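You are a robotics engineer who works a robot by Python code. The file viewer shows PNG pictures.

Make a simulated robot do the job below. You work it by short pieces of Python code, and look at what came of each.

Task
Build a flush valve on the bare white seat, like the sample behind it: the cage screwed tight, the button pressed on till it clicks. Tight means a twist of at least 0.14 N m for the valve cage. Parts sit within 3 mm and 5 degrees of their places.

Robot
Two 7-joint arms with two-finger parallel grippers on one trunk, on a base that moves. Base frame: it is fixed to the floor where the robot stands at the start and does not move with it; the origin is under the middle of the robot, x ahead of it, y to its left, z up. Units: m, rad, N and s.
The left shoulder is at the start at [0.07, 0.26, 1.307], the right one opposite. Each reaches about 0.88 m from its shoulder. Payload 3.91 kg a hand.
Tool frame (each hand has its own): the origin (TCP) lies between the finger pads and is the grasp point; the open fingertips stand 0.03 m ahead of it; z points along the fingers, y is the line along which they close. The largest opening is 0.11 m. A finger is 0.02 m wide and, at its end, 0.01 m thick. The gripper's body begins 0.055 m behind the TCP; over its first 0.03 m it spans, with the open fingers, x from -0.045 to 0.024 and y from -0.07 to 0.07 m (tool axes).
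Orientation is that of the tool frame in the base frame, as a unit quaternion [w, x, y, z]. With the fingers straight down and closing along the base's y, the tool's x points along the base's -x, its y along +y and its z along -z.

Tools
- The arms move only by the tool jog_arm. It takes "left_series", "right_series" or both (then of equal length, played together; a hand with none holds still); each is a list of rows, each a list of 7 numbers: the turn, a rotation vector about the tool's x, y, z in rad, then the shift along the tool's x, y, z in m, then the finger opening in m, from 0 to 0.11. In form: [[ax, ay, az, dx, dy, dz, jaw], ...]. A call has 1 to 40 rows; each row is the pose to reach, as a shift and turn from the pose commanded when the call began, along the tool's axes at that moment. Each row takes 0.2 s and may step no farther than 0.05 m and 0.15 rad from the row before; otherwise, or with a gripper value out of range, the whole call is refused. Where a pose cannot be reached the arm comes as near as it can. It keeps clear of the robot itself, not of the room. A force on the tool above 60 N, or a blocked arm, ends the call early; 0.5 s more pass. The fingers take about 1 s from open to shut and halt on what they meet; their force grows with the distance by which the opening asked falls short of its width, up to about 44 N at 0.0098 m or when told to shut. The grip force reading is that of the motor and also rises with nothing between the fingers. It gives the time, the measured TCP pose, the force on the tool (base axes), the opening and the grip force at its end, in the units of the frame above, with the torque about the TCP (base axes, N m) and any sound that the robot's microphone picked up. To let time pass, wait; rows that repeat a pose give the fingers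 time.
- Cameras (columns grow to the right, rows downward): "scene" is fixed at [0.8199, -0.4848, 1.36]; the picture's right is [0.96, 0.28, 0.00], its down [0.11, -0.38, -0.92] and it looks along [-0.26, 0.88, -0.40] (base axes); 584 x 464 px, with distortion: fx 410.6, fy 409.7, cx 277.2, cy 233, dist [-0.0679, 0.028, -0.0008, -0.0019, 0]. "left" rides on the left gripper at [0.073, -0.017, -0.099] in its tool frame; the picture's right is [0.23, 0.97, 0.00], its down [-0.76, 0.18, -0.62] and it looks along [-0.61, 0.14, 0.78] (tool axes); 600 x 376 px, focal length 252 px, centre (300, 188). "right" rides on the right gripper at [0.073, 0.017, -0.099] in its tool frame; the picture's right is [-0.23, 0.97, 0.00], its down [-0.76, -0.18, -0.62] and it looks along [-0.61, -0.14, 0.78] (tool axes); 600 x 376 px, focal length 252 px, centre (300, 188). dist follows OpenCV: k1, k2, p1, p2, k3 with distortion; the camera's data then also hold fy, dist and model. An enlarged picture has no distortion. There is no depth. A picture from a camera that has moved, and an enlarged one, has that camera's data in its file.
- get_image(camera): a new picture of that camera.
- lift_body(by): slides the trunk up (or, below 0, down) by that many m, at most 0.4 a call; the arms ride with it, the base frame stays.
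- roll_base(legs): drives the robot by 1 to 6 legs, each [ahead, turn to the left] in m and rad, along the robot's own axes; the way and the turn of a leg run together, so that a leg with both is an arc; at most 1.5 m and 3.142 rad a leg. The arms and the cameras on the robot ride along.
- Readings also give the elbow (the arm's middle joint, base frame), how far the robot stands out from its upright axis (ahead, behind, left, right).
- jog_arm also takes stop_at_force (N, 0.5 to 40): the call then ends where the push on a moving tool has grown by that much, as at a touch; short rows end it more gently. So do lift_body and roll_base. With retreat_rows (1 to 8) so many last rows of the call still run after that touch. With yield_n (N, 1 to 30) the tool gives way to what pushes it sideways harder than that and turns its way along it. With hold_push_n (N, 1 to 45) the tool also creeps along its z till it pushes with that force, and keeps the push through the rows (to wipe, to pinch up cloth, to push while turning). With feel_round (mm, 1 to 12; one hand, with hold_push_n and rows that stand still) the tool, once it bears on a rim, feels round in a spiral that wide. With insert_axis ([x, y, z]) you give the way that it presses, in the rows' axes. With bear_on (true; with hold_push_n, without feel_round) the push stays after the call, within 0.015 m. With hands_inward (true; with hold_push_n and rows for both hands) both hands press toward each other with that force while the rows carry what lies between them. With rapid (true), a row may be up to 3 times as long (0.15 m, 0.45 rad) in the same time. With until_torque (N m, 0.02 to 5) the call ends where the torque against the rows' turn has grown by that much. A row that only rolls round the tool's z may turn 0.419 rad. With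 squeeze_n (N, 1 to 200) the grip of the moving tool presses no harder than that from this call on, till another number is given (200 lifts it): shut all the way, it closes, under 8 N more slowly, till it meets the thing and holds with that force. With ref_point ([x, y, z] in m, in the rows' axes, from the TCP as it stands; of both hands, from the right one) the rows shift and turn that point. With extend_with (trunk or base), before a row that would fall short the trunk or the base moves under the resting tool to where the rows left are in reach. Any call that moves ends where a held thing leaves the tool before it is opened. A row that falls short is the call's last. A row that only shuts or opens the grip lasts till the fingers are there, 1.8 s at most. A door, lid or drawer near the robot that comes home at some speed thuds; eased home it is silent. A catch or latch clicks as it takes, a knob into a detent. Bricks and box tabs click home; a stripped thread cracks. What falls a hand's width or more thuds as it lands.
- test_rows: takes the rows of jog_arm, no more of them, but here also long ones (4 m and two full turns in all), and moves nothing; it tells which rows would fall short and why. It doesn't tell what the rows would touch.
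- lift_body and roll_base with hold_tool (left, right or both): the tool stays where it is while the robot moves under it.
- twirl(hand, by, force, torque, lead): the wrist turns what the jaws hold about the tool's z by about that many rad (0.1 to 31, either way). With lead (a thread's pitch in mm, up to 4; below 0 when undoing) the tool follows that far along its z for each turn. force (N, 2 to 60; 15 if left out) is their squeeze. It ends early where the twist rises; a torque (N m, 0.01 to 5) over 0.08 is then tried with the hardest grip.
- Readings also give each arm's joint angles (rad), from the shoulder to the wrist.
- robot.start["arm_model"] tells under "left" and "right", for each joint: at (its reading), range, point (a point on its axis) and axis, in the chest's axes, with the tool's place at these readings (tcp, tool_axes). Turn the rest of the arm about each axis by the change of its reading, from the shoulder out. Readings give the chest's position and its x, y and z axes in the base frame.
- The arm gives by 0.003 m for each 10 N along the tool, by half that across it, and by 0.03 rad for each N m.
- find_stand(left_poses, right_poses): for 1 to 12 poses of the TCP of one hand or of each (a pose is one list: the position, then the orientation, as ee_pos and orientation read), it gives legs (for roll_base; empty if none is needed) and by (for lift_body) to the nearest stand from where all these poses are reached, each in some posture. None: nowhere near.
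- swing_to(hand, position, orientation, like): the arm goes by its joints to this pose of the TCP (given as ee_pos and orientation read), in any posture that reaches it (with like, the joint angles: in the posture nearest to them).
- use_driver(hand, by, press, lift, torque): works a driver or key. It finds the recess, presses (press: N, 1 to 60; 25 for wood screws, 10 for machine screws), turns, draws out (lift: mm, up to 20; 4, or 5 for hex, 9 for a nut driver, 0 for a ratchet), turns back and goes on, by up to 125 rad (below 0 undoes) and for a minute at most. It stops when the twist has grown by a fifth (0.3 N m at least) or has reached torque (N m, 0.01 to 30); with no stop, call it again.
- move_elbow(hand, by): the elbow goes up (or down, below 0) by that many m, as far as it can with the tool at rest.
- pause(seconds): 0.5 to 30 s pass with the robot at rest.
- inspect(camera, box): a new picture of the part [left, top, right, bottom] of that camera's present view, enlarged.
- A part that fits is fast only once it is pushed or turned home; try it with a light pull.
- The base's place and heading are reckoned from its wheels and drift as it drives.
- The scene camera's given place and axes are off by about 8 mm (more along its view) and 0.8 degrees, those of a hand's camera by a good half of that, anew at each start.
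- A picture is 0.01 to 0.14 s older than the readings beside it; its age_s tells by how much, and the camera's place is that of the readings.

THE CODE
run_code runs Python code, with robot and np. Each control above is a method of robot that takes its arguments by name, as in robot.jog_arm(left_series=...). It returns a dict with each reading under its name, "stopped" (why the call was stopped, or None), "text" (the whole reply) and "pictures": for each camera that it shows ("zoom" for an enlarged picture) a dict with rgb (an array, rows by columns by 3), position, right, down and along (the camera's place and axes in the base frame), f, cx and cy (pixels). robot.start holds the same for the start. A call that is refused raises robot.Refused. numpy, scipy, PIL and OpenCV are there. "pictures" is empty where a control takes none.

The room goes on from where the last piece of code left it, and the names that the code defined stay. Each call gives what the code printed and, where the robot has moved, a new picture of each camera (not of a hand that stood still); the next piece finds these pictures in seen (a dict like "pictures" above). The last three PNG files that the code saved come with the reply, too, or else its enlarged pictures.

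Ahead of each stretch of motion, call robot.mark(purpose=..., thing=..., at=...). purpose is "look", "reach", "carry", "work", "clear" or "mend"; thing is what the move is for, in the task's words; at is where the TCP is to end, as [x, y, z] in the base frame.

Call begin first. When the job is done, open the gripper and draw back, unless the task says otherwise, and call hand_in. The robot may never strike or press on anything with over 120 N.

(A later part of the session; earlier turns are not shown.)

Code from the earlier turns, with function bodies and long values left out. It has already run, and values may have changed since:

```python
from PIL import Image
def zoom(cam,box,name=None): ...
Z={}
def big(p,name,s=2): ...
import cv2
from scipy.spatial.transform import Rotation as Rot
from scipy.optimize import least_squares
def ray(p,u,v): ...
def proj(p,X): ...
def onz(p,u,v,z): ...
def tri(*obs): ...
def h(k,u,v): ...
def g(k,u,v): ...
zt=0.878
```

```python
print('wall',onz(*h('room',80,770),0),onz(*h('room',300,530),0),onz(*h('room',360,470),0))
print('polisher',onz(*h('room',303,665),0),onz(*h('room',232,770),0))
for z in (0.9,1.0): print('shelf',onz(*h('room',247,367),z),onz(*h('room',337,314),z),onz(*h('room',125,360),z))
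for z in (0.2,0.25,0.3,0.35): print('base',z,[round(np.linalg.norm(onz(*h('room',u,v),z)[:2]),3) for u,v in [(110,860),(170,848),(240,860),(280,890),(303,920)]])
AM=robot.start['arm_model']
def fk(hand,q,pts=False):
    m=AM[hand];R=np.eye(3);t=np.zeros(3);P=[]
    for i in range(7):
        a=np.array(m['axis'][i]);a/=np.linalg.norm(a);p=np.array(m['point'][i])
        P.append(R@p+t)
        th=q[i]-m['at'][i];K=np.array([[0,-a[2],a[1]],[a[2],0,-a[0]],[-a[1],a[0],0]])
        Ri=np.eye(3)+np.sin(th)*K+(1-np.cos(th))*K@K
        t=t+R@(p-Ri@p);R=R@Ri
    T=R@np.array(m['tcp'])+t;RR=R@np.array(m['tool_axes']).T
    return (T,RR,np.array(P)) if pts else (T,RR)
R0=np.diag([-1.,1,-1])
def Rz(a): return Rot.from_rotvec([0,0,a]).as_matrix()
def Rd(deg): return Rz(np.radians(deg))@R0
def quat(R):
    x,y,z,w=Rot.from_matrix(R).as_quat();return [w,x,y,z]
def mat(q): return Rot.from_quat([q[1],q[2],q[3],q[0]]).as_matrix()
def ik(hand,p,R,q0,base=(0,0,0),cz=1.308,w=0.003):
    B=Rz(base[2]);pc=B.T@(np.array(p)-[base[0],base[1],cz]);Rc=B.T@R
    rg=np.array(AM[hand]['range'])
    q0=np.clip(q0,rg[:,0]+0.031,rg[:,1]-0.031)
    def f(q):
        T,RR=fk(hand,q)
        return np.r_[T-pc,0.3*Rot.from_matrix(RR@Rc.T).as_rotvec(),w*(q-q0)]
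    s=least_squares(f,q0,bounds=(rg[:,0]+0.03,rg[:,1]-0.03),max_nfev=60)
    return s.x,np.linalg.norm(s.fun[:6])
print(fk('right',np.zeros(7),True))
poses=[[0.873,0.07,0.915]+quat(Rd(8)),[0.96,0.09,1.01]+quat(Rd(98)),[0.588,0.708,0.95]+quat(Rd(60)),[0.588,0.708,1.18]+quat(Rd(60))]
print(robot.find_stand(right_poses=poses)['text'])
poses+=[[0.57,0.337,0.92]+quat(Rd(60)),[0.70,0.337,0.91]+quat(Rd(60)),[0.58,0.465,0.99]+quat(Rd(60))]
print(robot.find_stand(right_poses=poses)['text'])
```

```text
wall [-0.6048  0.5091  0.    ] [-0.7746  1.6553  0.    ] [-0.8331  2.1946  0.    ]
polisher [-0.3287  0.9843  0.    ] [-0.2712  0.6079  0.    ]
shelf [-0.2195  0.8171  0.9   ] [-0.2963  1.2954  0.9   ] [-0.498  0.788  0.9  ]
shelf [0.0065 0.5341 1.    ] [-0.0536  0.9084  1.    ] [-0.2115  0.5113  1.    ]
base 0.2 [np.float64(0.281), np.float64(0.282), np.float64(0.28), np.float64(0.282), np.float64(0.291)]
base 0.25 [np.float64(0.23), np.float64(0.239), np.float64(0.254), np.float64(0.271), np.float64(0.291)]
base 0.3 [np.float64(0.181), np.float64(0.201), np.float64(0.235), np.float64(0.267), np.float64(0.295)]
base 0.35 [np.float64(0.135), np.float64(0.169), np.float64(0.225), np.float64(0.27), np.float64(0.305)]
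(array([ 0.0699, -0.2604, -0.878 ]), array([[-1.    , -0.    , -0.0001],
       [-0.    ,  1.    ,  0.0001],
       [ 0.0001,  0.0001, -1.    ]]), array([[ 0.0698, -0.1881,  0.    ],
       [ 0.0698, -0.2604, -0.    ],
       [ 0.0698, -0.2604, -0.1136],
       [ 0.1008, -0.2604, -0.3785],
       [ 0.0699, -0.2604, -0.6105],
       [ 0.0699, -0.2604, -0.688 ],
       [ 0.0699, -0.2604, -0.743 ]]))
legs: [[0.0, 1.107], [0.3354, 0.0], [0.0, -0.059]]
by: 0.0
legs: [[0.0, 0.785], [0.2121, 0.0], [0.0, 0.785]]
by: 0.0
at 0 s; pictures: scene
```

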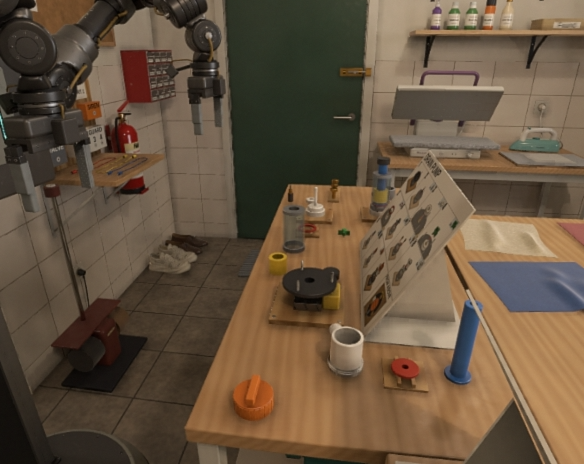

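```python
CMD={'left':[np.array(robot.start['left_ee_pos']),R0.copy()],'right':[np.array(robot.start['right_ee_pos']),R0.copy()]}
def rows_of(hand,poses):
    p0,Rr=CMD[hand]
    return [[float(x) for x in np.r_[Rot.from_matrix(Rr.T@R).as_rotvec(),Rr.T@(np.array(p)-p0),j]] for p,R,j in poses]
def sim(hand,stand,wps,lift=0):
    B=Rz(np.radians(stand[2]))
    ps=[(B.T@(np.array(w[:3])-[stand[0],stand[1],lift]),B.T@Rd(w[3]),0.08) for w in wps]
    try: return robot.test_rows(**{hand+'_series':rows_of(hand,ps)})
    except robot.Refused as e: return {'text':'refused '+str(e)}
D=(0.873,0.07);T=(0.96,0.09);S=(0.588,0.708);F=(0.57,0.337);Bt=(0.70,0.337);C=(0.58,0.465)
for stand in [(0.17,0.36,35),(0.16,0.33,45),(0.15,0.3,63)]:
    w=[(*D,1.2,98),(*D,0.915,98),(*D,1.1,98),(0.7,0.3,1.1,98),(*S,1.1,98),(*S,0.95,98),(*S,1.1,98),(*T,1.2,98),(*T,1.01,98)]
    r=sim('right',stand,w);print(stand,r['text'])
    w=[(*S,1.1,60),(*F,1.1,60),(*F,0.92,60),(*F,1.1,60),(*C,1.1,60),(*C,0.99,60),(*C,1.18,60),(*S,1.18,60),(*Bt,1.1,60),(*Bt,0.91,60)]
    r=sim('right',stand,w);print(stand,r['text'])
    w=[(*S,1.2,10),(*F,1.1,10),(*F,0.92,10),(*F,1.1,10),(*C,1.1,10),(*C,0.99,10),(*C,1.18,10),(*S,1.18,10),(*S,1.0,10)]
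    r=sim('left',stand,w);print(stand,r['text'])
print(r.keys())
```

```text
(0.17, 0.36, 35) right hand would fall short: row 1, 2, 3, 4, 5, 6, 7, 8, 9 (row 1: joint 4, 7 at its end (1 is at the shoulder); short by 0.457 m and 0.785 rad; another posture of the arm reaches the last pose; with extend_with the robot looks for a place from which the rows are in reach)
(0.17, 0.36, 35) right hand would fall short: row 1, 2, 3, 4, 5, 6, 7, 8, 9, 10 (row 1: the arm would meet the robot's body; short by 0.065 m and 0.122 rad; another posture of the arm reaches the last pose; with extend_with the robot looks for a place from which the rows are in reach)
(0.17, 0.36, 35) left hand would fall short: row 1, 2, 3, 4, 5, 6, 7, 8, 9 (row 1: joint 2, 5 at its end (1 is at the shoulder); short by 0.194 m and 0.175 rad; another posture of the arm reaches the last pose; with extend_with the robot looks for a place from which the rows are in reach)
(0.16, 0.33, 45) right hand would fall short: row 1, 2, 3, 4, 5, 6, 7, 8, 9 (row 1: joint 3, 4 at its end (1 is at the shoulder); short by 0.538 m and 0.733 rad; another posture of the arm reaches the last pose; with extend_with the robot looks for a place from which the rows are in reach)
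(0.16, 0.33, 45) right hand would fall short: row 1, 2, 3, 4, 5, 6, 7, 8, 9, 10 (row 1: joint 3, 7 at its end (1 is at the shoulder); short by 0.062 m and 0.052 rad; another posture of the arm reaches the last pose; with extend_with the robot looks for a place from which the rows are in reach)
(0.16, 0.33, 45) left hand would fall short: row 1, 2, 3, 4, 5, 6, 7, 8, 9 (row 1: joint 2, 5 at its end (1 is at the shoulder); short by 0.28 m and 0.314 rad; another posture of the arm reaches the last pose; with extend_with the robot looks for a place from which the rows are in reach)
(0.15, 0.3, 63) right hand would fall short: row 1, 2, 3, 4, 5, 6, 7, 8, 9 (row 1: joint 4 at its end (1 is at the shoulder); short by 0.673 m and 0.524 rad; another posture of the arm reaches the last pose; with extend_with the robot looks for a place from which the rows are in reach)
(0.15, 0.3, 63) right hand would fall short: row 1, 2, 3, 4, 5, 6, 7, 8, 9, 10 (row 1: joint 3, 7 at its end (1 is at the shoulder); short by 0.084 m and 0.0 rad; another posture of the arm reaches the last pose; with extend_with the robot looks for a place from which the rows are in reach)
(0.15, 0.3, 63) left hand would fall short: row 1, 2, 3, 4, 5, 6, 7, 8, 9 (row 1: joint 2, 5 at its end (1 is at the shoulder); short by 0.435 m and 0.576 rad; no clear posture reaches the last pose from here; it does with the tool turned by [-0.419, -0.314, 0.0] rad about the base axes; with extend_with the robot looks for a place from which the rows are in reach)
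dict_keys(['stopped', 'text', 'left hand would fall short', 'pictures'])
at 0 s; pictures: scene
```

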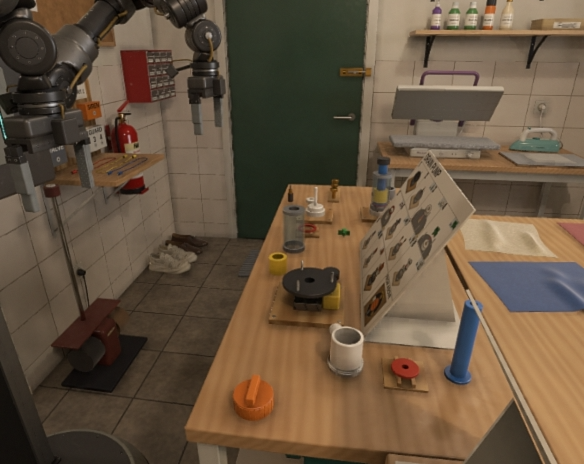

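```python
def skew(a): return np.array([[0,-a[2],a[1]],[a[2],0,-a[0]],[-a[1],a[0],0]])
MM={}
for hd in AM:
    m=AM[hd];A=np.array(m['axis']);A/=np.linalg.norm(A,axis=1)[:,None]
    MM[hd]=dict(A=A,P=np.array(m['point']),K=[skew(a) for a in A],K2=[skew(a)@skew(a) for a in A],at=np.array(m['at']),tcp=np.array(m['tcp']),TA=np.array(m['tool_axes']).T,rg=np.array(m['range']))
I3=np.eye(3)
def fkj(hd,q):
    m=MM[hd];R=I3;t=np.zeros(3);P=np.zeros((7,3));A=np.zeros((7,3));th=q-m['at'];s=np.sin(th);c=1-np.cos(th)
    for i in range(7):
        p=m['P'][i];P[i]=R@p+t;A[i]=R@m['A'][i]
        R=R@(I3+s[i]*m['K'][i]+c[i]*m['K2'][i]);t=P[i]-R@p
    T=R@m['tcp']+t
    J=np.vstack([np.cross(A,T-P).T,A.T])
    return T,R@m['TA'],P,J
def rv(R): return cv2.Rodrigues(R)[0].ravel()
def newton(hd,p,R,q,n=25,free7=False):
    q=q.copy()
    for k in range(n):
        T,RR,P,J=fkj(hd,q);e=np.r_[p-T,rv(R@RR.T)]
        if np.linalg.norm(e)<1e-5: return q,True
        dq=J.T@np.linalg.solve(J@J.T+1e-5*np.eye(6),e);m=np.abs(dq).max()
        q+=dq*min(1,0.4/m)
    return q,False
def curve(hd,p,q0,R=R0):
    q,ok=newton(hd,p,R,q0,60)
    if not ok: return []
    out=[q];v=None
    for k in range(220):
        J=fkj(hd,q)[3];n=np.linalg.svd(J)[2][-1]
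        if v is not None and n@v<0:n=-n
        v=n;q,ok=newton(hd,p,R,q+0.08*n)
        if not ok:break
        out.append(q)
        if k>8 and np.linalg.norm((q-out[0]+np.pi)%(2*np.pi)-np.pi)<0.07:break
    return [(q+np.pi)%(2*np.pi)-np.pi for q in out]
def marg(hd,q,n=6):
    rg=MM[hd]['rg'];return np.minimum(q-rg[:,0],rg[:,1]-q)[:n].min()
def loc(stand,p,cz=1.308):
    return Rz(np.radians(stand[2])).T@(np.array(p)-[stand[0],stand[1],cz])
stand=(0.17,0.36,35)
for nm,p in [('disc',(*D,0.915)),('tube',(*T,1.01)),('tubeup',(*T,1.15)),('seat',(*S,0.95)),('seatup',(*S,1.15)),('btn',(*Bt,0.91))]:
    cs=curve('right',loc(stand,p),MM['right']['at'])
    cs=[q for q in cs if marg('right',q)>0]
    print(nm,loc(stand,p),len(cs))
    for q in cs[::max(1,len(cs)//6)]: print('   ',q.round(2),fkj('right',q)[2][3].round(2),round(marg('right',q),2))
```

```text
disc [ 0.4095 -0.6408 -0.393 ] 38
    [ 1.28  1.31 -1.66  1.34 -1.19  0.01  1.61] [ 0.19 -0.62 -0.04] 0.27
    [ 1.53  1.29 -2.03  1.37 -1.08  0.08  1.68] [ 0.2  -0.62 -0.02] 0.39
    [ 1.76  1.24 -2.4   1.4  -0.93  0.16  1.76] [ 0.21 -0.61  0.  ] 0.16
    [1.8  0.56 2.45 1.46 0.58 0.29 2.63] [ 0.38 -0.48  0.05] 0.11
    [1.66 0.45 2.23 1.41 0.89 0.18 2.81] [ 0.4  -0.45  0.01] 0.34
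    [1.5  0.37 1.99 1.35 1.18 0.02 2.98] [ 0.41 -0.42 -0.04] 0.29
    [ 1.33  0.33  1.73  1.27  1.43 -0.2   3.11] [ 0.41 -0.41 -0.09] 0.04
tube [ 0.4923 -0.6743 -0.298 ] 39
    [ 1.55  1.07 -1.69  0.8  -1.46  0.09  1.31] [ 0.28 -0.58 -0.01] 0.0
    [ 1.7   1.06 -2.05  0.9  -1.32  0.27  1.43] [ 0.28 -0.58  0.01] 0.14
    [ 1.85  1.03 -2.39  0.99 -1.14  0.43  1.57] [ 0.28 -0.57  0.04] 0.17
    [1.95 0.59 2.48 1.17 0.55 0.67 2.73] [ 0.36 -0.49  0.09] 0.09
    [1.84 0.53 2.27 1.09 0.87 0.57 2.96] [ 0.38 -0.47  0.07] 0.29
    [ 1.72  0.5   2.06  0.98  1.16  0.42 -3.1 ] [ 0.39 -0.47  0.03] 0.3
    [ 1.6   0.48  1.81  0.85  1.39  0.19 -2.92] [ 0.39 -0.46  0.  ] 0.07
tubeup [ 0.4923 -0.6743 -0.158 ] 16
    [ 1.94  0.48  1.8   0.9   1.46  0.5  -2.95] [ 0.37 -0.46  0.11] 0.01
    [ 1.98  0.48  1.88  0.95  1.37  0.58 -3.01] [ 0.37 -0.46  0.12] 0.09
    [ 2.02  0.48  1.95  1.    1.28  0.64 -3.07] [ 0.37 -0.46  0.13] 0.18
    [ 2.05  0.48  2.01  1.05  1.18  0.7  -3.14] [ 0.36 -0.46  0.14] 0.28
    [2.09 0.48 2.08 1.09 1.08 0.75 3.07] [ 0.36 -0.46  0.15] 0.39
    [2.13 0.49 2.14 1.13 0.97 0.79 3.  ] [ 0.35 -0.46  0.16] 0.43
    [2.17 0.49 2.2  1.16 0.86 0.82 2.92] [ 0.35 -0.46  0.17] 0.37
    [2.2  0.5  2.26 1.19 0.74 0.85 2.84] [ 0.34 -0.46  0.17] 0.31
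seat [ 0.542   0.0453 -0.358 ] 16
    [ 1.52 -0.21 -1.88  1.04 -1.28  0.1   2.84] [ 0.43 -0.15 -0.03] 0.18
    [ 1.48 -0.2  -1.79  1.01 -1.35  0.02  2.79] [ 0.43 -0.16 -0.04] 0.11
    [ 1.43 -0.19 -1.69  0.98 -1.42 -0.06  2.75] [ 0.43 -0.16 -0.05] 0.05
    [ 0.61 -0.4  -0.34  1.29 -0.26 -2.01  0.74] [ 0.29 -0.1  -0.27] 0.0
    [ 0.61 -0.38 -0.4   1.3  -0.13 -2.    0.66] [ 0.29 -0.11 -0.27] 0.01
    [ 0.62 -0.36 -0.46  1.3  -0.01 -2.    0.58] [ 0.29 -0.11 -0.27] 0.01
    [ 0.63 -0.34 -0.51  1.3   0.12 -2.    0.5 ] [ 0.3  -0.12 -0.27] 0.01
    [ 0.64 -0.33 -0.56  1.29  0.24 -2.    0.42] [ 0.3  -0.12 -0.27] 0.0
seatup [ 0.542   0.0453 -0.158 ] 0
btn [ 0.421  -0.3228 -0.398 ] 25
    [ 1.29  0.87 -1.67  2.   -1.36 -0.3   2.68] [ 0.33 -0.53 -0.08] 0.11
    [ 1.44  0.85 -1.9   2.01 -1.21 -0.26  2.7 ] [ 0.34 -0.52 -0.05] 0.25
    [ 1.58  0.8  -2.13  2.02 -1.06 -0.23  2.73] [ 0.35 -0.51 -0.01] 0.41
    [ 1.7   0.73 -2.36  2.03 -0.89 -0.2   2.77] [ 0.37 -0.5   0.02] 0.21
    [ 1.78 -0.26  2.52  2.04  0.67 -0.17  3.12] [ 0.44 -0.18  0.05] 0.04
    [ 1.69 -0.37  2.33  2.03  0.87 -0.2  -3.12] [ 0.43 -0.14  0.02] 0.03
    [ 1.28  0.87 -1.65  2.   -1.37 -0.3   2.68] [ 0.33 -0.53 -0.08] 0.1
at 0 s; pictures: none, as the robot has not moved
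```

```python
def best(hd,p,q0=None,R=R0,it=40):
    if q0 is None: q0=np.array([1.6,0.7,-1.9,1.5,-1.1,0.1,0.]) if hd=='right' else MM['left']['at']
    q0=q0.copy()
    q,ok=newton(hd,p,R,q0,60)
    if not ok: return q,-9
    rg=MM[hd]['rg']
    for k in range(it):
        J=fkj(hd,q)[3];n=np.linalg.svd(J)[2][-1]
        lo=np.exp(-np.clip(12*(q-rg[:,0]),-20,50));hi=np.exp(-np.clip(12*(rg[:,1]-q),-20,50));lo[6]=hi[6]=0
        gq=(lo-hi)/(lo.sum()+hi.sum())
        st=np.clip(0.6*(n@gq),-0.1,0.1)
        if abs(st)<2e-3:break
        q2,ok=newton(hd,p,R,q+st*n)
        if not ok:break
        q=q2
    return q,marg(hd,q)
for hz in (-0.50,-0.40,-0.30,-0.23):
    print('h',hz)
    for rr in (0.25,0.32,0.4,0.48,0.55,0.6,0.64):
        row=[]
        for az in (-90,-70,-50,-30,-10,10,25,40,55):
            a=np.radians(az);p=np.array([0.07+rr*np.cos(a),-0.26+rr*np.sin(a),hz])
            q0=np.array([1.6,np.clip(0.6-a,-0.3,2.2),-1.9,1.5,-1.1,0.1,0.])
            q,m=best('right',p,q0,Rd(az+160))
            row.append('%5.2f/%4d'%(m,az+160+np.degrees(q[6])))
        print(rr,' '.join(row))
```

```text
h -0.5
0.25  0.04/  72  0.41/ 103  0.42/ 119  0.42/ 137  0.43/ 156  0.42/ 175  0.36/ 190  0.31/ 204  0.25/ 218
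0.32  0.12/  64  0.59/  99  0.61/ 112  0.56/ 130  0.51/ 148  0.44/ 168  0.40/ 182  0.38/ 196  0.21/ 208
0.4  0.18/  52  0.85/  93  0.66/ 104  0.56/ 121  0.52/ 140  0.47/ 159  0.44/ 173  0.33/ 185  0.14/ 196
0.48  0.21/  37  0.84/  84  0.63/  95  0.55/ 112  0.53/ 131  0.48/ 149  0.43/ 162  0.21/ 171  0.02/ 177
0.55  0.18/   5  0.77/  75  0.60/  85  0.53/ 101  0.49/ 118  0.45/ 136  0.24/ 146  0.02/ 144 -0.17/ 144
0.6 -1.64/  56  0.43/  81  0.26/  91  0.08/ 111 -0.05/ 131 -0.17/ 152 -0.26/ 168 -0.37/ 184 -0.53/ 201
0.64 -9.00/  89 -9.00/ 113 -9.00/ 132 -9.00/ 151 -9.00/ 170 -9.00/ 189 -9.00/ 204 -9.00/ 219 -9.00/ 233
h -0.4
0.25  0.15/  92  0.15/ 112  0.15/ 133  0.15/ 153  0.15/ 173  0.15/ 193  0.15/ 208  0.15/ 223  0.13/ 238
0.32  0.35/  86  0.36/ 103  0.37/ 121  0.37/ 141  0.37/ 161  0.37/ 181  0.37/ 196  0.35/ 211  0.14/ 225
0.4  0.60/  88  0.62/  97  0.39/ 110  0.41/ 130  0.42/ 150  0.41/ 171  0.41/ 186  0.31/ 199  0.10/ 212
0.48  0.70/  89  0.80/  91  0.41/  99  0.44/ 119  0.42/ 140  0.42/ 160  0.43/ 174  0.22/ 186  0.00/ 196
0.55  0.78/  91  0.47/  70  0.42/  88  0.40/ 107  0.40/ 127  0.41/ 148  0.32/ 161  0.09/ 170 -0.14/ 176
0.6  0.89/  91  0.48/  62  0.42/  78  0.40/  97  0.38/ 116  0.37/ 135  0.14/ 150 -0.13/ 166 -0.39/ 180
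0.64  0.60/  89  0.23/  71  0.00/  91 -0.11/ 112 -0.18/ 133 -0.23/ 154 -0.28/ 170 -0.33/ 188 -0.54/ 208
h -0.3
0.25 -0.03/  98 -0.05/ 123 -0.09/ 147 -0.06/ 165 -0.05/ 183 -0.04/ 201 -0.04/ 215 -0.03/ 229 -0.05/ 248
0.32  0.19/  90  0.19/ 110  0.03/ 130  0.19/ 150  0.20/ 170  0.20/ 190  0.20/ 205  0.20/ 220  0.14/ 235
0.4  0.37/  83  0.48/ 100  0.02/ 114  0.25/ 136  0.34/ 157  0.39/ 178  0.45/ 193  0.32/ 207  0.10/ 221
0.48  0.45/  77  0.62/  92  0.14/ 100  0.30/ 123  0.35/ 145  0.41/ 165  0.44/ 181  0.23/ 194  0.00/ 206
0.55  0.56/  70  0.66/  86  0.21/  88  0.31/ 112  0.32/ 132  0.36/ 153  0.34/ 169  0.11/ 180 -0.13/ 189
0.6  0.67/  67  0.11/  52  0.23/  78  0.28/ 100  0.32/ 122  0.34/ 143  0.20/ 158 -0.05/ 167 -0.31/ 179
0.64  0.25/  30  0.04/  50  0.02/  72  0.02/  94  0.03/ 115  0.04/ 137  0.01/ 157 -0.23/ 184 -0.48/ 205
h -0.23
0.25 -0.10/  99 -0.11/ 122 -0.20/ 153 -0.14/ 169 -0.12/ 185 -0.10/ 202 -0.10/ 215 -0.09/ 229 -0.10/ 245
0.32  0.13/  93  0.13/ 112 -0.19/ 134  0.13/ 153  0.13/ 173  0.14/ 193  0.14/ 207  0.14/ 222  0.14/ 238
0.4  0.24/  80  0.44/ 101 -0.23/ 116  0.15/ 138  0.32/ 159  0.38/ 179  0.44/ 195  0.34/ 210  0.12/ 224
0.48  0.34/  70  0.50/  91 -0.03/ 100  0.20/ 124  0.29/ 145  0.37/ 167  0.45/ 183  0.25/ 197  0.02/ 209
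0.55  0.45/  64  0.55/  84  0.07/  87  0.19/ 110  0.28/ 134  0.34/ 157  0.35/ 172  0.12/ 183 -0.12/ 194
0.6  0.56/  62 -0.09/  46  0.11/  75  0.21/ 100  0.24/ 123  0.32/ 144  0.21/ 160 -0.04/ 171 -0.29/ 186
0.64  0.67/  63 -0.29/  45 -0.15/  68 -0.07/  91 -0.01/ 113  0.05/ 135  0.03/ 157 -0.20/ 186 -0.44/ 208
at 0 s; pictures: none, as the robot has not moved
```

```python
stand=(0.127,0.238,62)
sh=np.array([0.389,0.178])
def pol(r,a): return (sh[0]+r*np.cos(np.radians(a)),sh[1]+r*np.sin(np.radians(a)))
w0=[(*pol(0.37,80),1.25,360),(*pol(0.38,50),1.19,280),(*pol(0.40,20),1.14,190),(*pol(0.45,-5),1.1,110),(*D,1.08,98)]
for w in ([(*D,0.915,98),(*D,1.05,98),(0.72,0.25,1.07,110),(*S,1.08,150),(*S,0.95,150),(*S,1.08,150),(0.75,0.2,1.1,110),(0.85,0.06,1.1,98),(*T,1.09,98),(*T,1.01,98),(*T,1.15,98)],
          [(0.72,0.25,1.16,110),(*S,1.16,150),(*S,1.04,150),(*S,1.12,150),(*F,1.05,150),(*F,0.92,150),(*F,1.05,150),(*S,1.13,150)],
          [(0.72,0.25,1.1,110),(*C,1.06,150),(*C,0.99,150),(*C,1.1,150),(*S,1.2,150),(*S,1.0,150),(*S,1.12,150),(*Bt,1.06,150),(*Bt,0.91,150)]):
    print(sim('right',stand,w0+w,0.11)['text'])
```

```text
right hand would fall short: row 3, 4, 5, 6, 7, 8, 9, 10, 11, 12, 13, 14, 15, 16 (row 3: joint 3, 7 at its end (1 is at the shoulder); short by 0.129 m and 2.88 rad; another posture of the arm reaches the last pose; with extend_with the robot looks for a place from which the rows are in reach)
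right hand would fall short: row 3, 4, 5, 6, 7, 8, 9, 10, 11, 12, 13 (row 3: joint 3, 7 at its end (1 is at the shoulder); short by 0.129 m and 2.88 rad; another posture of the arm reaches the last pose; with extend_with the robot looks for a place from which the rows are in reach)
right hand would fall short: row 3, 4, 5, 6, 7, 8, 9, 10, 11, 12, 13, 14 (row 3: joint 3, 7 at its end (1 is at the shoulder); short by 0.129 m and 2.88 rad; another posture of the arm reaches the last pose; with extend_with the robot looks for a place from which the rows are in reach)
at 0 s; pictures: scene
```

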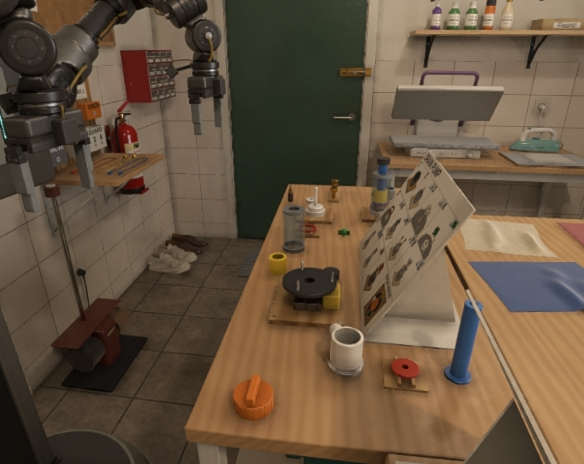

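```python
def rows_of(hand,poses):
    p0,Rr=CMD[hand];out=[];prev=np.zeros(3)
    for p,R,j in poses:
        v=Rot.from_matrix(Rr.T@R).as_rotvec();n=np.linalg.norm(v)
        if n>1e-6:
            v=min([v+2*np.pi*k*v/n for k in (-1,0,1)],key=lambda x:np.linalg.norm(x-prev))
        prev=v
        out.append([float(x) for x in np.r_[v,Rr.T@(np.array(p)-p0),j]])
    return out
for w in ([(*D,0.915,98),(*D,1.05,98),(0.72,0.25,1.07,110),(*S,1.08,150),(*S,0.95,150),(*S,1.08,150),(0.75,0.2,1.1,110),(0.85,0.06,1.1,98),(*T,1.09,98),(*T,1.01,98),(*T,1.15,98)],
          [(0.72,0.25,1.16,110),(*S,1.16,150),(*S,1.04,150),(*S,1.12,150),(*F,1.05,150),(*F,0.92,150),(*F,1.05,150),(*S,1.13,150)],
          [(0.72,0.25,1.1,110),(*C,1.06,150),(*C,0.99,150),(*C,1.1,150),(*S,1.2,150),(*S,1.0,150),(*S,1.12,150),(*Bt,1.06,150),(*Bt,0.91,150)]):
    print(sim('right',stand,w0+w,0.11)['text'])
```

```text
right hand would fall short: row 4, 5, 6, 16 (row 4: joint 3, 5 at its end (1 is at the shoulder); short by 0.132 m and 0.942 rad; another posture of the arm reaches the last pose; with extend_with the robot looks for a place from which the rows are in reach)
right hand would fall short: row 4, 5, 6 (row 4: joint 3, 5 at its end (1 is at the shoulder); short by 0.132 m and 0.942 rad; another posture of the arm reaches the last pose; with extend_with the robot looks for a place from which the rows are in reach)
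right hand would fall short: row 4, 5, 6 (row 4: joint 3, 5 at its end (1 is at the shoulder); short by 0.132 m and 0.942 rad; another posture of the arm reaches the last pose; with extend_with the robot looks for a place from which the rows are in reach)
at 0 s; pictures: scene
```

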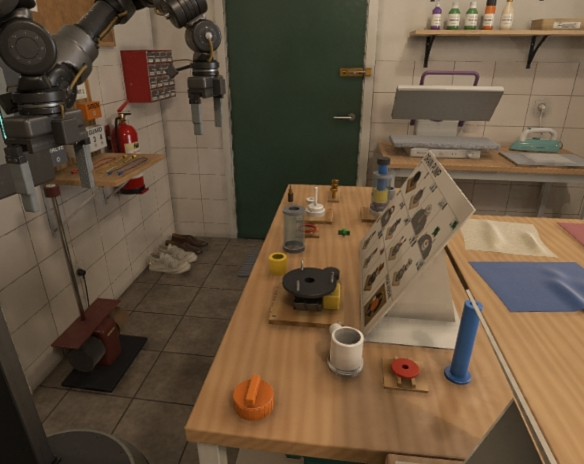

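```python
for H in (38,42,46):
    sh=np.array([0.395,0.18]);b=sh-(Rz(np.radians(H))@[0.07,-0.26,0])[:2]
    stand=(b[0],b[1],H);print(stand)
    w0=[(*pol(0.37,H+25),1.24,H+310),(*pol(0.38,H+5),1.18,280),(*pol(0.41,20),1.13,190),(*pol(0.45,-2),1.09,120),(*D,1.06,98)]
    for w in ([(*D,0.915,98),(*D,1.02,98),(0.72,0.25,1.07,110),(*S,1.08,150),(*S,0.95,150),(*S,1.08,150),(0.75,0.2,1.1,110),(0.85,0.06,1.09,98),(*T,1.08,98),(*T,1.01,98),(*T,1.08,98)],
          [(0.72,0.25,1.16,110),(*S,1.18,150),(*S,1.04,150),(*S,1.12,150),(*C,1.08,150),(*F,1.02,150),(*F,0.92,150),(*F,1.02,150),(*C,1.08,150),(*S,1.13,150)],
          [(0.72,0.25,1.1,110),(*C,1.06,150),(*C,0.99,150),(*C,1.1,150),(*S,1.21,150),(*S,1.0,150),(*S,1.12,150),(*Bt,1.06,150),(*Bt,0.91,150)]):
        print(sim('right',stand,w0+w,0.11)['text'])
```

```text
(np.float64(0.17976726366285828), np.float64(0.34178649266495165), 38)
every row is in reach
every row is in reach
every row is in reach
(np.float64(0.16900590456327927), np.float64(0.32637851217900243), 42)
every row is in reach
every row is in reach
every row is in reach
(np.float64(0.15934556597982086), np.float64(0.3102573902956337), 46)
every row is in reach
every row is in reach
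every row is in reach
at 0 s; pictures: scene
```

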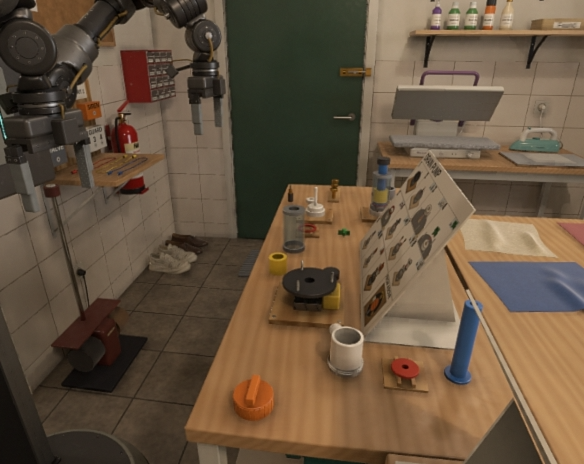

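```python
robot.mark(purpose='reach',thing='red seal disc of the flush valve',at=[0.873,0.07,0.915])
r=robot.roll_base(legs=[[0,float(np.radians(52))],[0.359,float(np.radians(21.5))],[0,float(np.radians(-29.5))]])
print(r['text'])
if not r['stopped']:
    r=robot.lift_body(by=0.11)
    print(r['text'])
```

```text
clock: 6.5
left_ee_pos: [0.1058, 0.9012, 1.2132]
left_orientation: [0.0, -0.367, 0.93, 0.001]
left_ft_force: [0.1, -0.3, 1.0]
left_torque: [0.0, 0.02, 0.02]
left_opening: 0.1099
left_finger_force: 0.1
left_joint angles: [-0.119, 2.231, 0.154, 2.201, -1.148, 0.517, 2.407]
left_elbow: [-0.1112, 0.8066, 1.5379]
right_ee_pos: [0.4044, 0.5269, 1.1865]
right_orientation: [0.0, -0.366, 0.931, -0.001]
right_ft_force: [-0.3, -0.1, -0.8]
right_torque: [0.01, -0.02, 0.0]
right_opening: 0.1103
right_finger_force: 0.0
right_joint angles: [1.969, -0.023, -1.384, 2.21, -1.461, 0.421, -2.419]
right_elbow: [0.6264, 0.4356, 1.4582]
trunk travel left (down, up): [-0.817, 0.123]
robot x, y, heading: [0.1754, 0.3167, 0.751]
stands out: [0.499, 0.284, 0.64, 0.323]
chest position: [0.1723, 0.3141, 1.3077]
chest axes: [[0.731, 0.6824, -0.0003], [-0.6824, 0.731, 0.0004], [0.0005, -0.0001, 1.0]]
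clock: 8.5
left_ee_pos: [0.1071, 0.901, 1.322]
left_orientation: [0.0, -0.367, 0.93, 0.0]
left_ft_force: [0.9, -0.1, 0.0]
left_torque: [0.01, -0.01, -0.04]
left_opening: 0.1099
left_finger_force: 0.0
left_joint angles: [-0.117, 2.231, 0.154, 2.201, -1.148, 0.518, 2.407]
left_elbow: [-0.1137, 0.8061, 1.6469]
right_ee_pos: [0.4056, 0.5281, 1.2954]
right_orientation: [0.0, -0.367, 0.93, -0.001]
right_ft_force: [-0.5, 0.2, 1.2]
right_torque: [0.02, -0.01, 0.01]
right_opening: 0.1103
right_finger_force: 0.1
right_joint angles: [1.969, -0.023, -1.386, 2.21, -1.459, 0.419, -2.421]
right_elbow: [0.6273, 0.4324, 1.5674]
trunk travel left (down, up): [-0.927, 0.013]
robot x, y, heading: [0.1754, 0.3167, 0.751]
stands out: [0.499, 0.284, 0.641, 0.323]
chest position: [0.1716, 0.3135, 1.4157]
chest axes: [[0.7309, 0.6825, -0.0005], [-0.6825, 0.7309, -0.0006], [0.0, 0.0008, 1.0]]
at 8 s; pictures: scene, right, left
```

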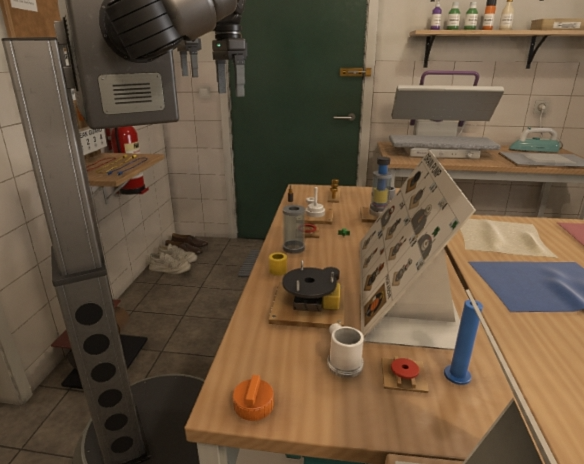

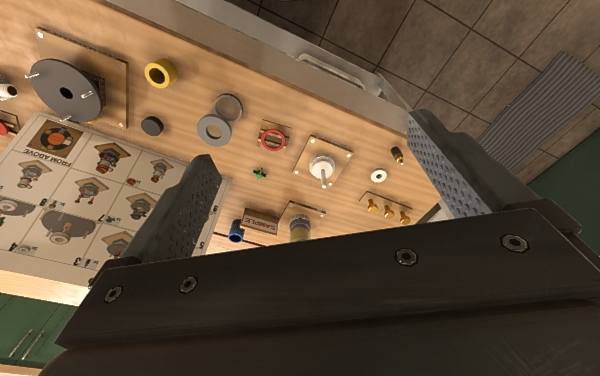

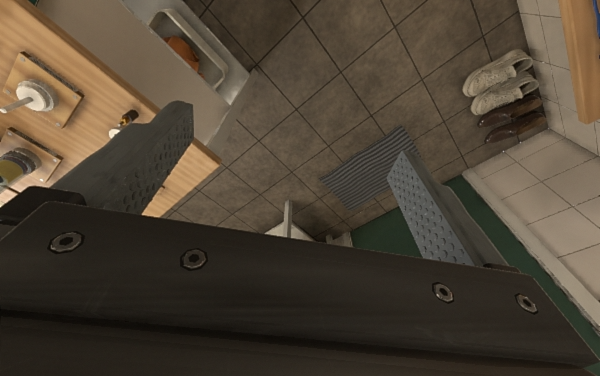

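```python
import time
last=r
def mosaic(cam,s=3,box=None):
    W,H=(584,464) if cam=='scene' else (600,376)
    f0,cx0,cy0=(410.6,277.2,233.) if cam=='scene' else (251.5,300.,188.)
    if box is None: box=[0,0,W,H] if cam=='scene' else [0,0,600,376*2/3+0.1]
    tw,th=W/s,H/s
    ow,oh=int((box[2]-box[0])*s),int((box[3]-box[1])*s)
    P=dict(f=f0*s,cx=(cx0-box[0])*s,cy=(cy0-box[1])*s)
    out=np.zeros((oh,ow,3),np.uint8)
    nx=max(1,int(np.ceil((box[2]-box[0]-3)/(tw-3))));ny=max(1,int(np.ceil((box[3]-box[1]-3)/(th-3))))
    for x in np.linspace(box[0],max(box[0],box[2]-tw),nx):
        for y in np.linspace(box[1],max(box[1],box[3]-th),ny):
            x0=int(min(round(x),W-tw));y0=int(min(round(y),H-th))
            p=zoom(cam,[x0,y0,int(x0+tw),int(y0+th)])
            k=P['f']/p['f']
            M=np.array([[k,0,P['cx']-k*p['cx']],[0,k,P['cy']-k*p['cy']]])
            w=cv2.warpAffine(p['rgb'],M,(ow,oh),flags=cv2.INTER_CUBIC,borderMode=cv2.BORDER_REPLICATE)
            m=cv2.warpAffine(np.ones(p['rgb'].shape[:2],np.uint8),M,(ow,oh),flags=cv2.INTER_NEAREST)>0
            out[m]=w[m]
    for k in ('position','right','down','along'):P[k]=np.array(p[k])
    P['rgb']=out;P['cam']=cam
    return P
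t=time.time()
V={}
V['R1']=mosaic('right',4,[0,20,450,260]);print(time.time()-t)
Image.fromarray(V['R1']['rgb']).save('a.png')
V['L1']=mosaic('left',6,[0,40,150,200])
Image.fromarray(V['L1']['rgb']).save('b.png')
Z['g3']=zoom('scene',[170,20,275,103]); big(Z['g3'],'c.png')
print({a:b for a,b in V['R1'].items() if a!='rgb'}, time.time()-t)
```

```text
9.451478004455566
{'f': 1006.0, 'cx': 1200.0, 'cy': 672.0, 'position': array([0.3401, 0.49  , 1.3959]), 'right': array([-0.4998,  0.8661, -0.0018]), 'down': array([0.6769, 0.392 , 0.623 ]), 'along': array([ 0.5404,  0.3102, -0.7822]), 'cam': 'right'} 17.025972604751587
at 8 s; pictures: a.png, b.png, c.png
```

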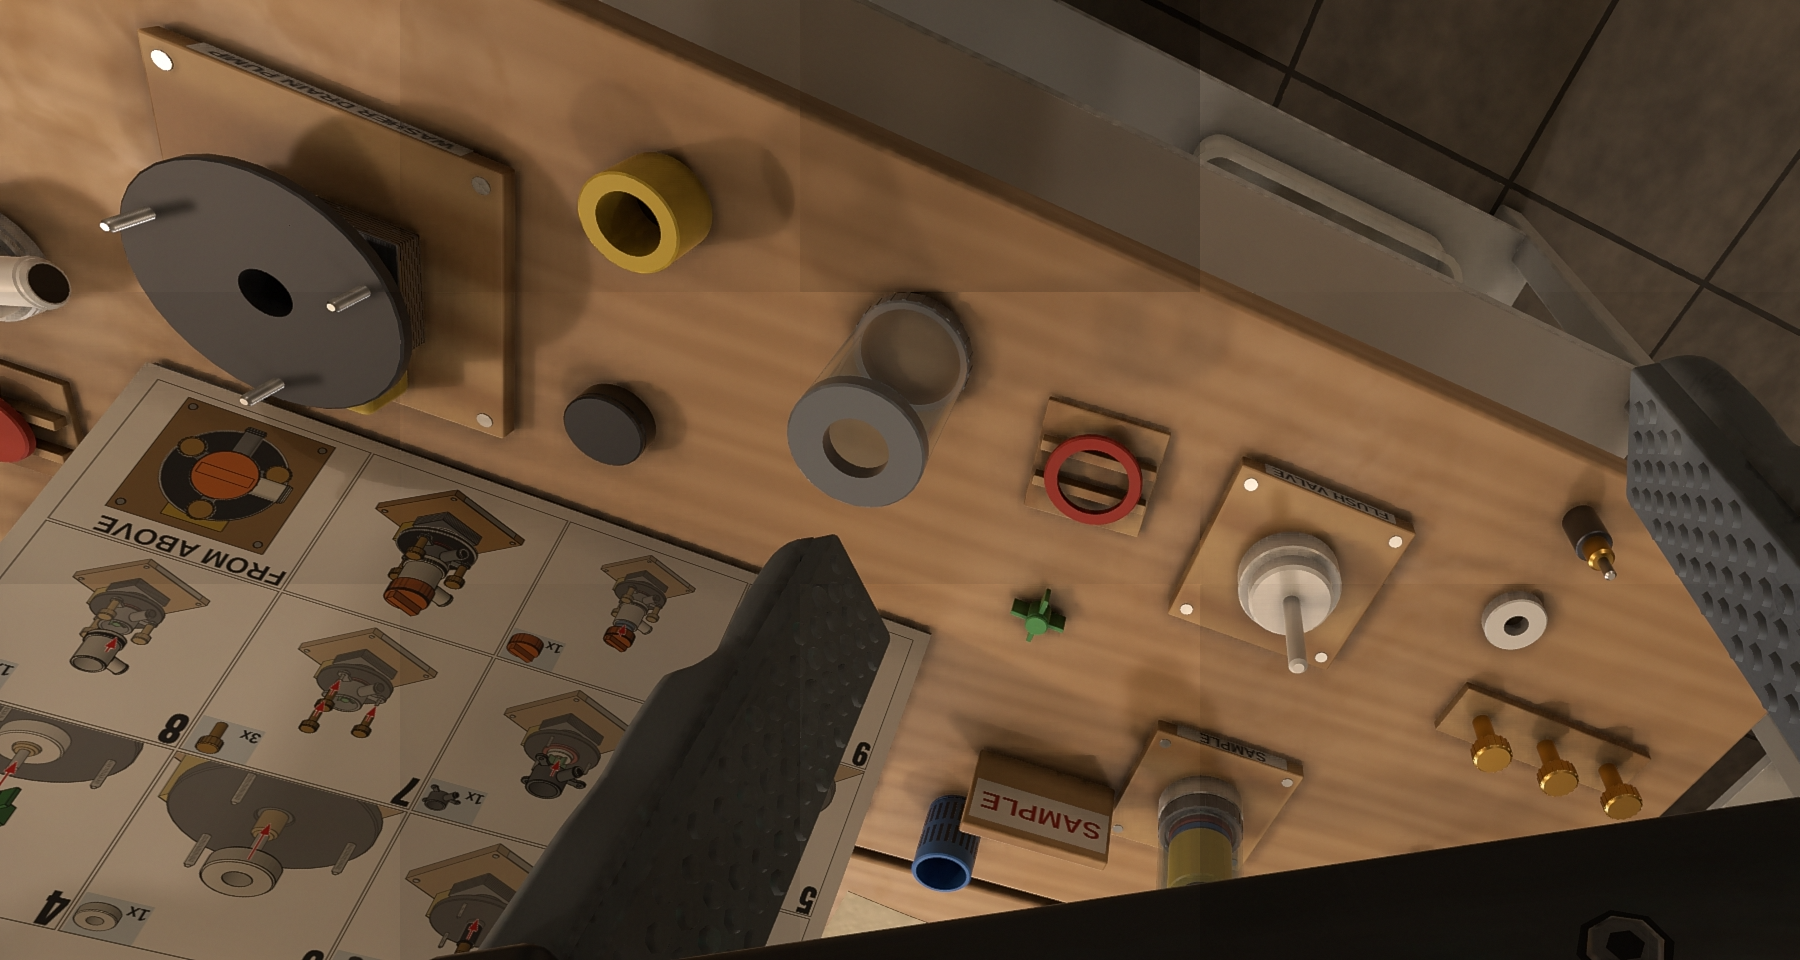

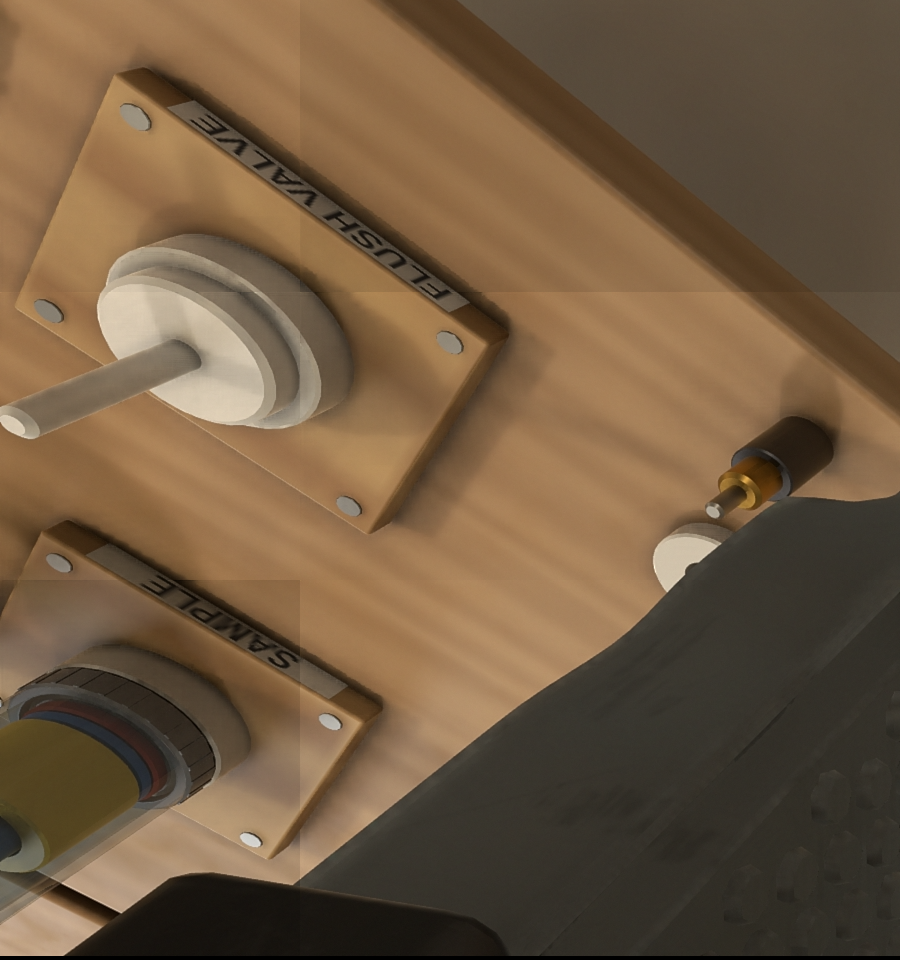

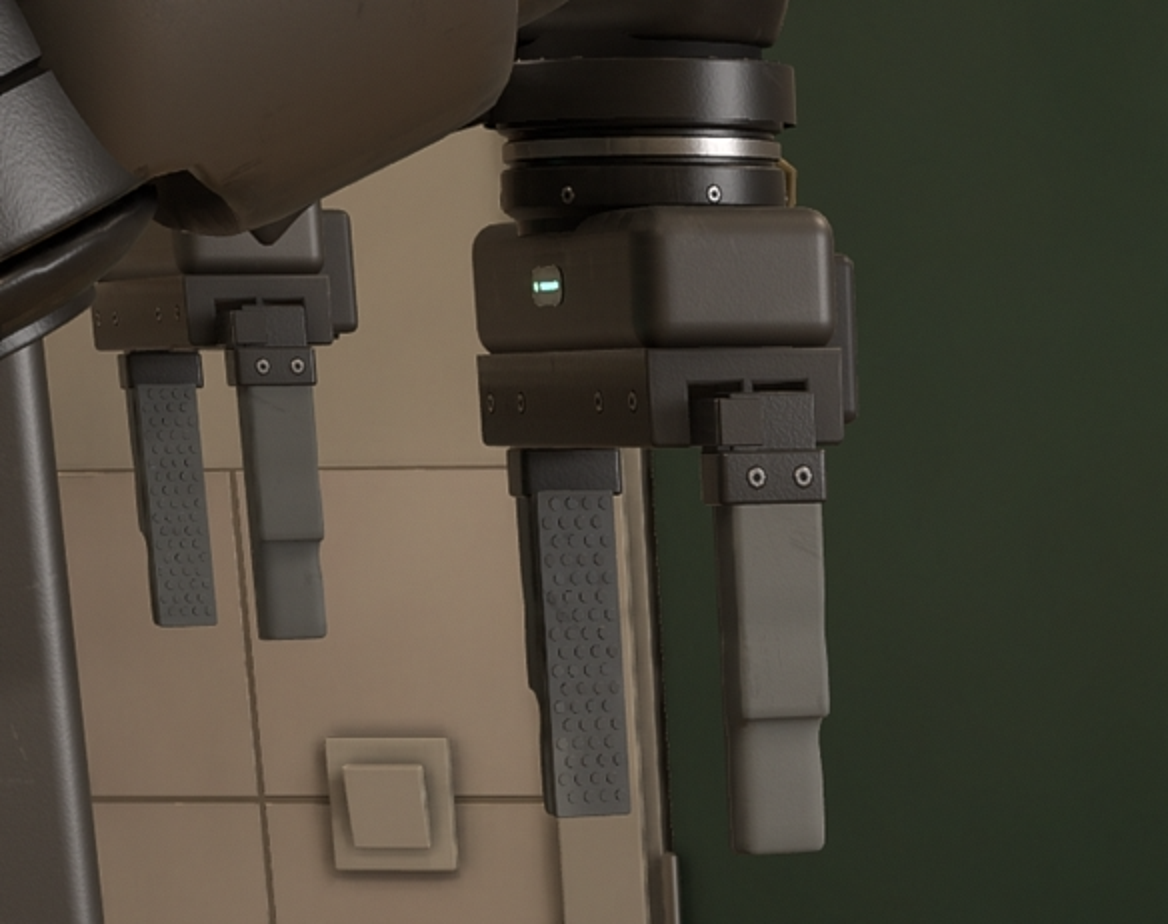

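```python
from scipy.interpolate import PchipInterpolator, CubicSpline
from scipy.ndimage import gaussian_filter1d
HD=0.751
ST={'p':np.array([0.405,0.5275,1.2965]),'th':360+np.degrees(HD),'jaw':0.11,'tilt':np.zeros(2)}
def Rfull(th,tilt): return Rot.from_rotvec([tilt[0],tilt[1],0]).as_matrix()@Rd(th)
def sync(): CMD['right']=[ST['p'].copy(),Rfull(ST['th'],ST['tilt'])]
def plan(wps,vmax=0.04,wmax=0.14,rnd=0.02,n=None):
    """wps: (x,y,z,theta,jaw); polyline with rounded corners and eased ends"""
    W=np.array([[*ST['p'],ST['th'],ST['jaw']]]+[list(w) for w in wps],float)
    dl=np.maximum(np.maximum(np.linalg.norm(np.diff(W[:,:3],axis=0),axis=1)/vmax,np.radians(np.abs(np.diff(W[:,3])))/wmax),np.abs(np.diff(W[:,4]))/0.025)+1e-6
    s=np.r_[0,np.cumsum(dl)];N=600;ss=np.linspace(0,s[-1],N)
    X=np.stack([np.interp(ss,s,W[:,k]) for k in range(5)],1)
    sg=min(rnd/vmax/s[-1]*N,N/5)
    if len(wps)>1 and sg>0.5:
        Xp=np.vstack([2*X[0]-X[:0:-1],X,2*X[-1]-X[-2::-1]])
        X=gaussian_filter1d(Xp,sg,axis=0)[N-1:2*N-1]
    L=s[-1];ra=min(2.5,np.sqrt(2.5*L))
    if n is None: n=max(2,int(np.ceil(max(L+ra,2*ra))))
    ra=min(ra,n/2)
    tt=np.linspace(0,n,n*50+1);vv=np.minimum(1,np.minimum(tt,n-tt)/ra);cs=np.r_[0,np.cumsum((vv[1:]+vv[:-1])/2)];cs*=L/cs[-1]
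    si=cs[50::50]
    return np.stack([np.interp(si,ss,X[:,k]) for k in range(5)],1)
def torows(X):
    sync();return rows_of('right',[(x[:3],Rfull(x[3],ST['tilt']),float(np.clip(x[4],0,0.11))) for x in X])
LOG=[]
def show(r):
    R=mat(r['right_orientation'])
    print('t',r['clock'],'stopped:',r['stopped'],'| pos',r['right_ee_pos'],'cmd',ST['p'],'zaxis',R[:,2].round(3),'yaw %.1f'%(np.degrees(np.arctan2(-R[1,0],-R[0,0]))%360),
      '\n  F',r['right_ft_force'],'T',r['right_torque'],'open',r['right_opening'],'grip',r['right_finger_force'],'q',r['right_joint angles'],'elbow',r['right_elbow'],'cz',r['chest position'][2])
    known=('stopped','text','clock','pictures','trunk travel left (down, up)','robot x, y, heading','stands out','chest position','chest axes')
    std=('ee_pos','orientation','ft_force','torque','opening','finger_force','joint angles','elbow')
    for k,v in r.items():
        if k not in known and k.split('_',1)[-1] not in std: print('  *',k,':',v)
    for l in r['text'].split('\n'):
        if l.split(':')[0] not in r: print('  #',l)
def run(X,**kw):
    global last
    r=robot.jog_arm(right_series=torows(X),**kw)
    ST['p']=np.array(X[-1][:3],float);ST['th']=float(X[-1][3]);ST['jaw']=float(X[-1][4])
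    last=r;LOG.append(({k:v for k,v in r.items() if k!='pictures'},ST['p'].copy(),ST['th']));show(r);return r
def test(X): 
    X=np.array(X)
    if len(X)>40: X=X[np.linspace(0,len(X)-1,40).astype(int)]
    print(len(X),robot.test_rows(right_series=torows(X))['text'])
X=plan([(0.57,0.51,1.22,297,0.11),(0.71,0.41,1.15,190,0.11)])
print(len(X));test(X)
X2=plan([(0.57,0.51,1.22,297,0.11),(0.71,0.41,1.15,190,0.11),(0.79,0.2,1.11,130,0.08),(0.86,0.05,1.08,98,0.07),(0.873,0.07,0.915,98,0.07)])
test(X2)
```

```text
30
30 every row is in reach
40 every row is in reach
at 8 s; pictures: scene
```

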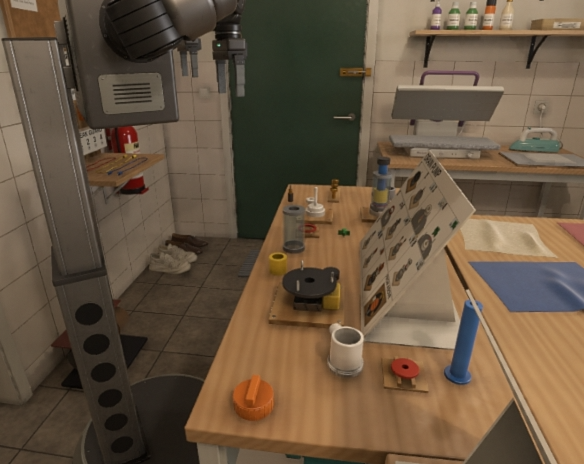

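```python
V['R1']['r']={k:v for k,v in last.items() if k!='pictures'}; V['L1']['r']=V['R1']['r']
robot.mark(purpose='reach',thing='red seal disc of the flush valve',at=[0.873,0.07,0.915])
run(X)
def snap(name,cam='right',s=4,box=None,save=None):
    P=mosaic(cam,s,box);P['r']={k:v for k,v in last.items() if k!='pictures'};P['cmd']=(ST['p'].copy(),ST['th'],ST['tilt'].copy());V[name]=P
    if save: Image.fromarray(P['rgb']).save(save)
    return P
snap('R2','right',3,[0,0,600,270],'a.png')
snap('S2','scene',5,[270,20,420,220],'b.png');
```

```text
t 14.9 stopped: None | pos [0.7093, 0.4095, 1.1515] cmd [0.71 0.41 1.15] zaxis [-0.     0.004 -1.   ] yaw 189.9 
  F [0.3, 0.2, 0.0] T [-0.01, -0.02, 0.0] open 0.1103 grip 0.1 q [1.869, 0.747, -2.037, 2.073, -1.236, 0.07, 0.295] elbow [0.7716, 0.196, 1.4907] cz 1.4177
  * right joints allow a turn about the tool's z of : [2.618, -3.316]
at 15 s; pictures: scene, right, a.png, b.png
```

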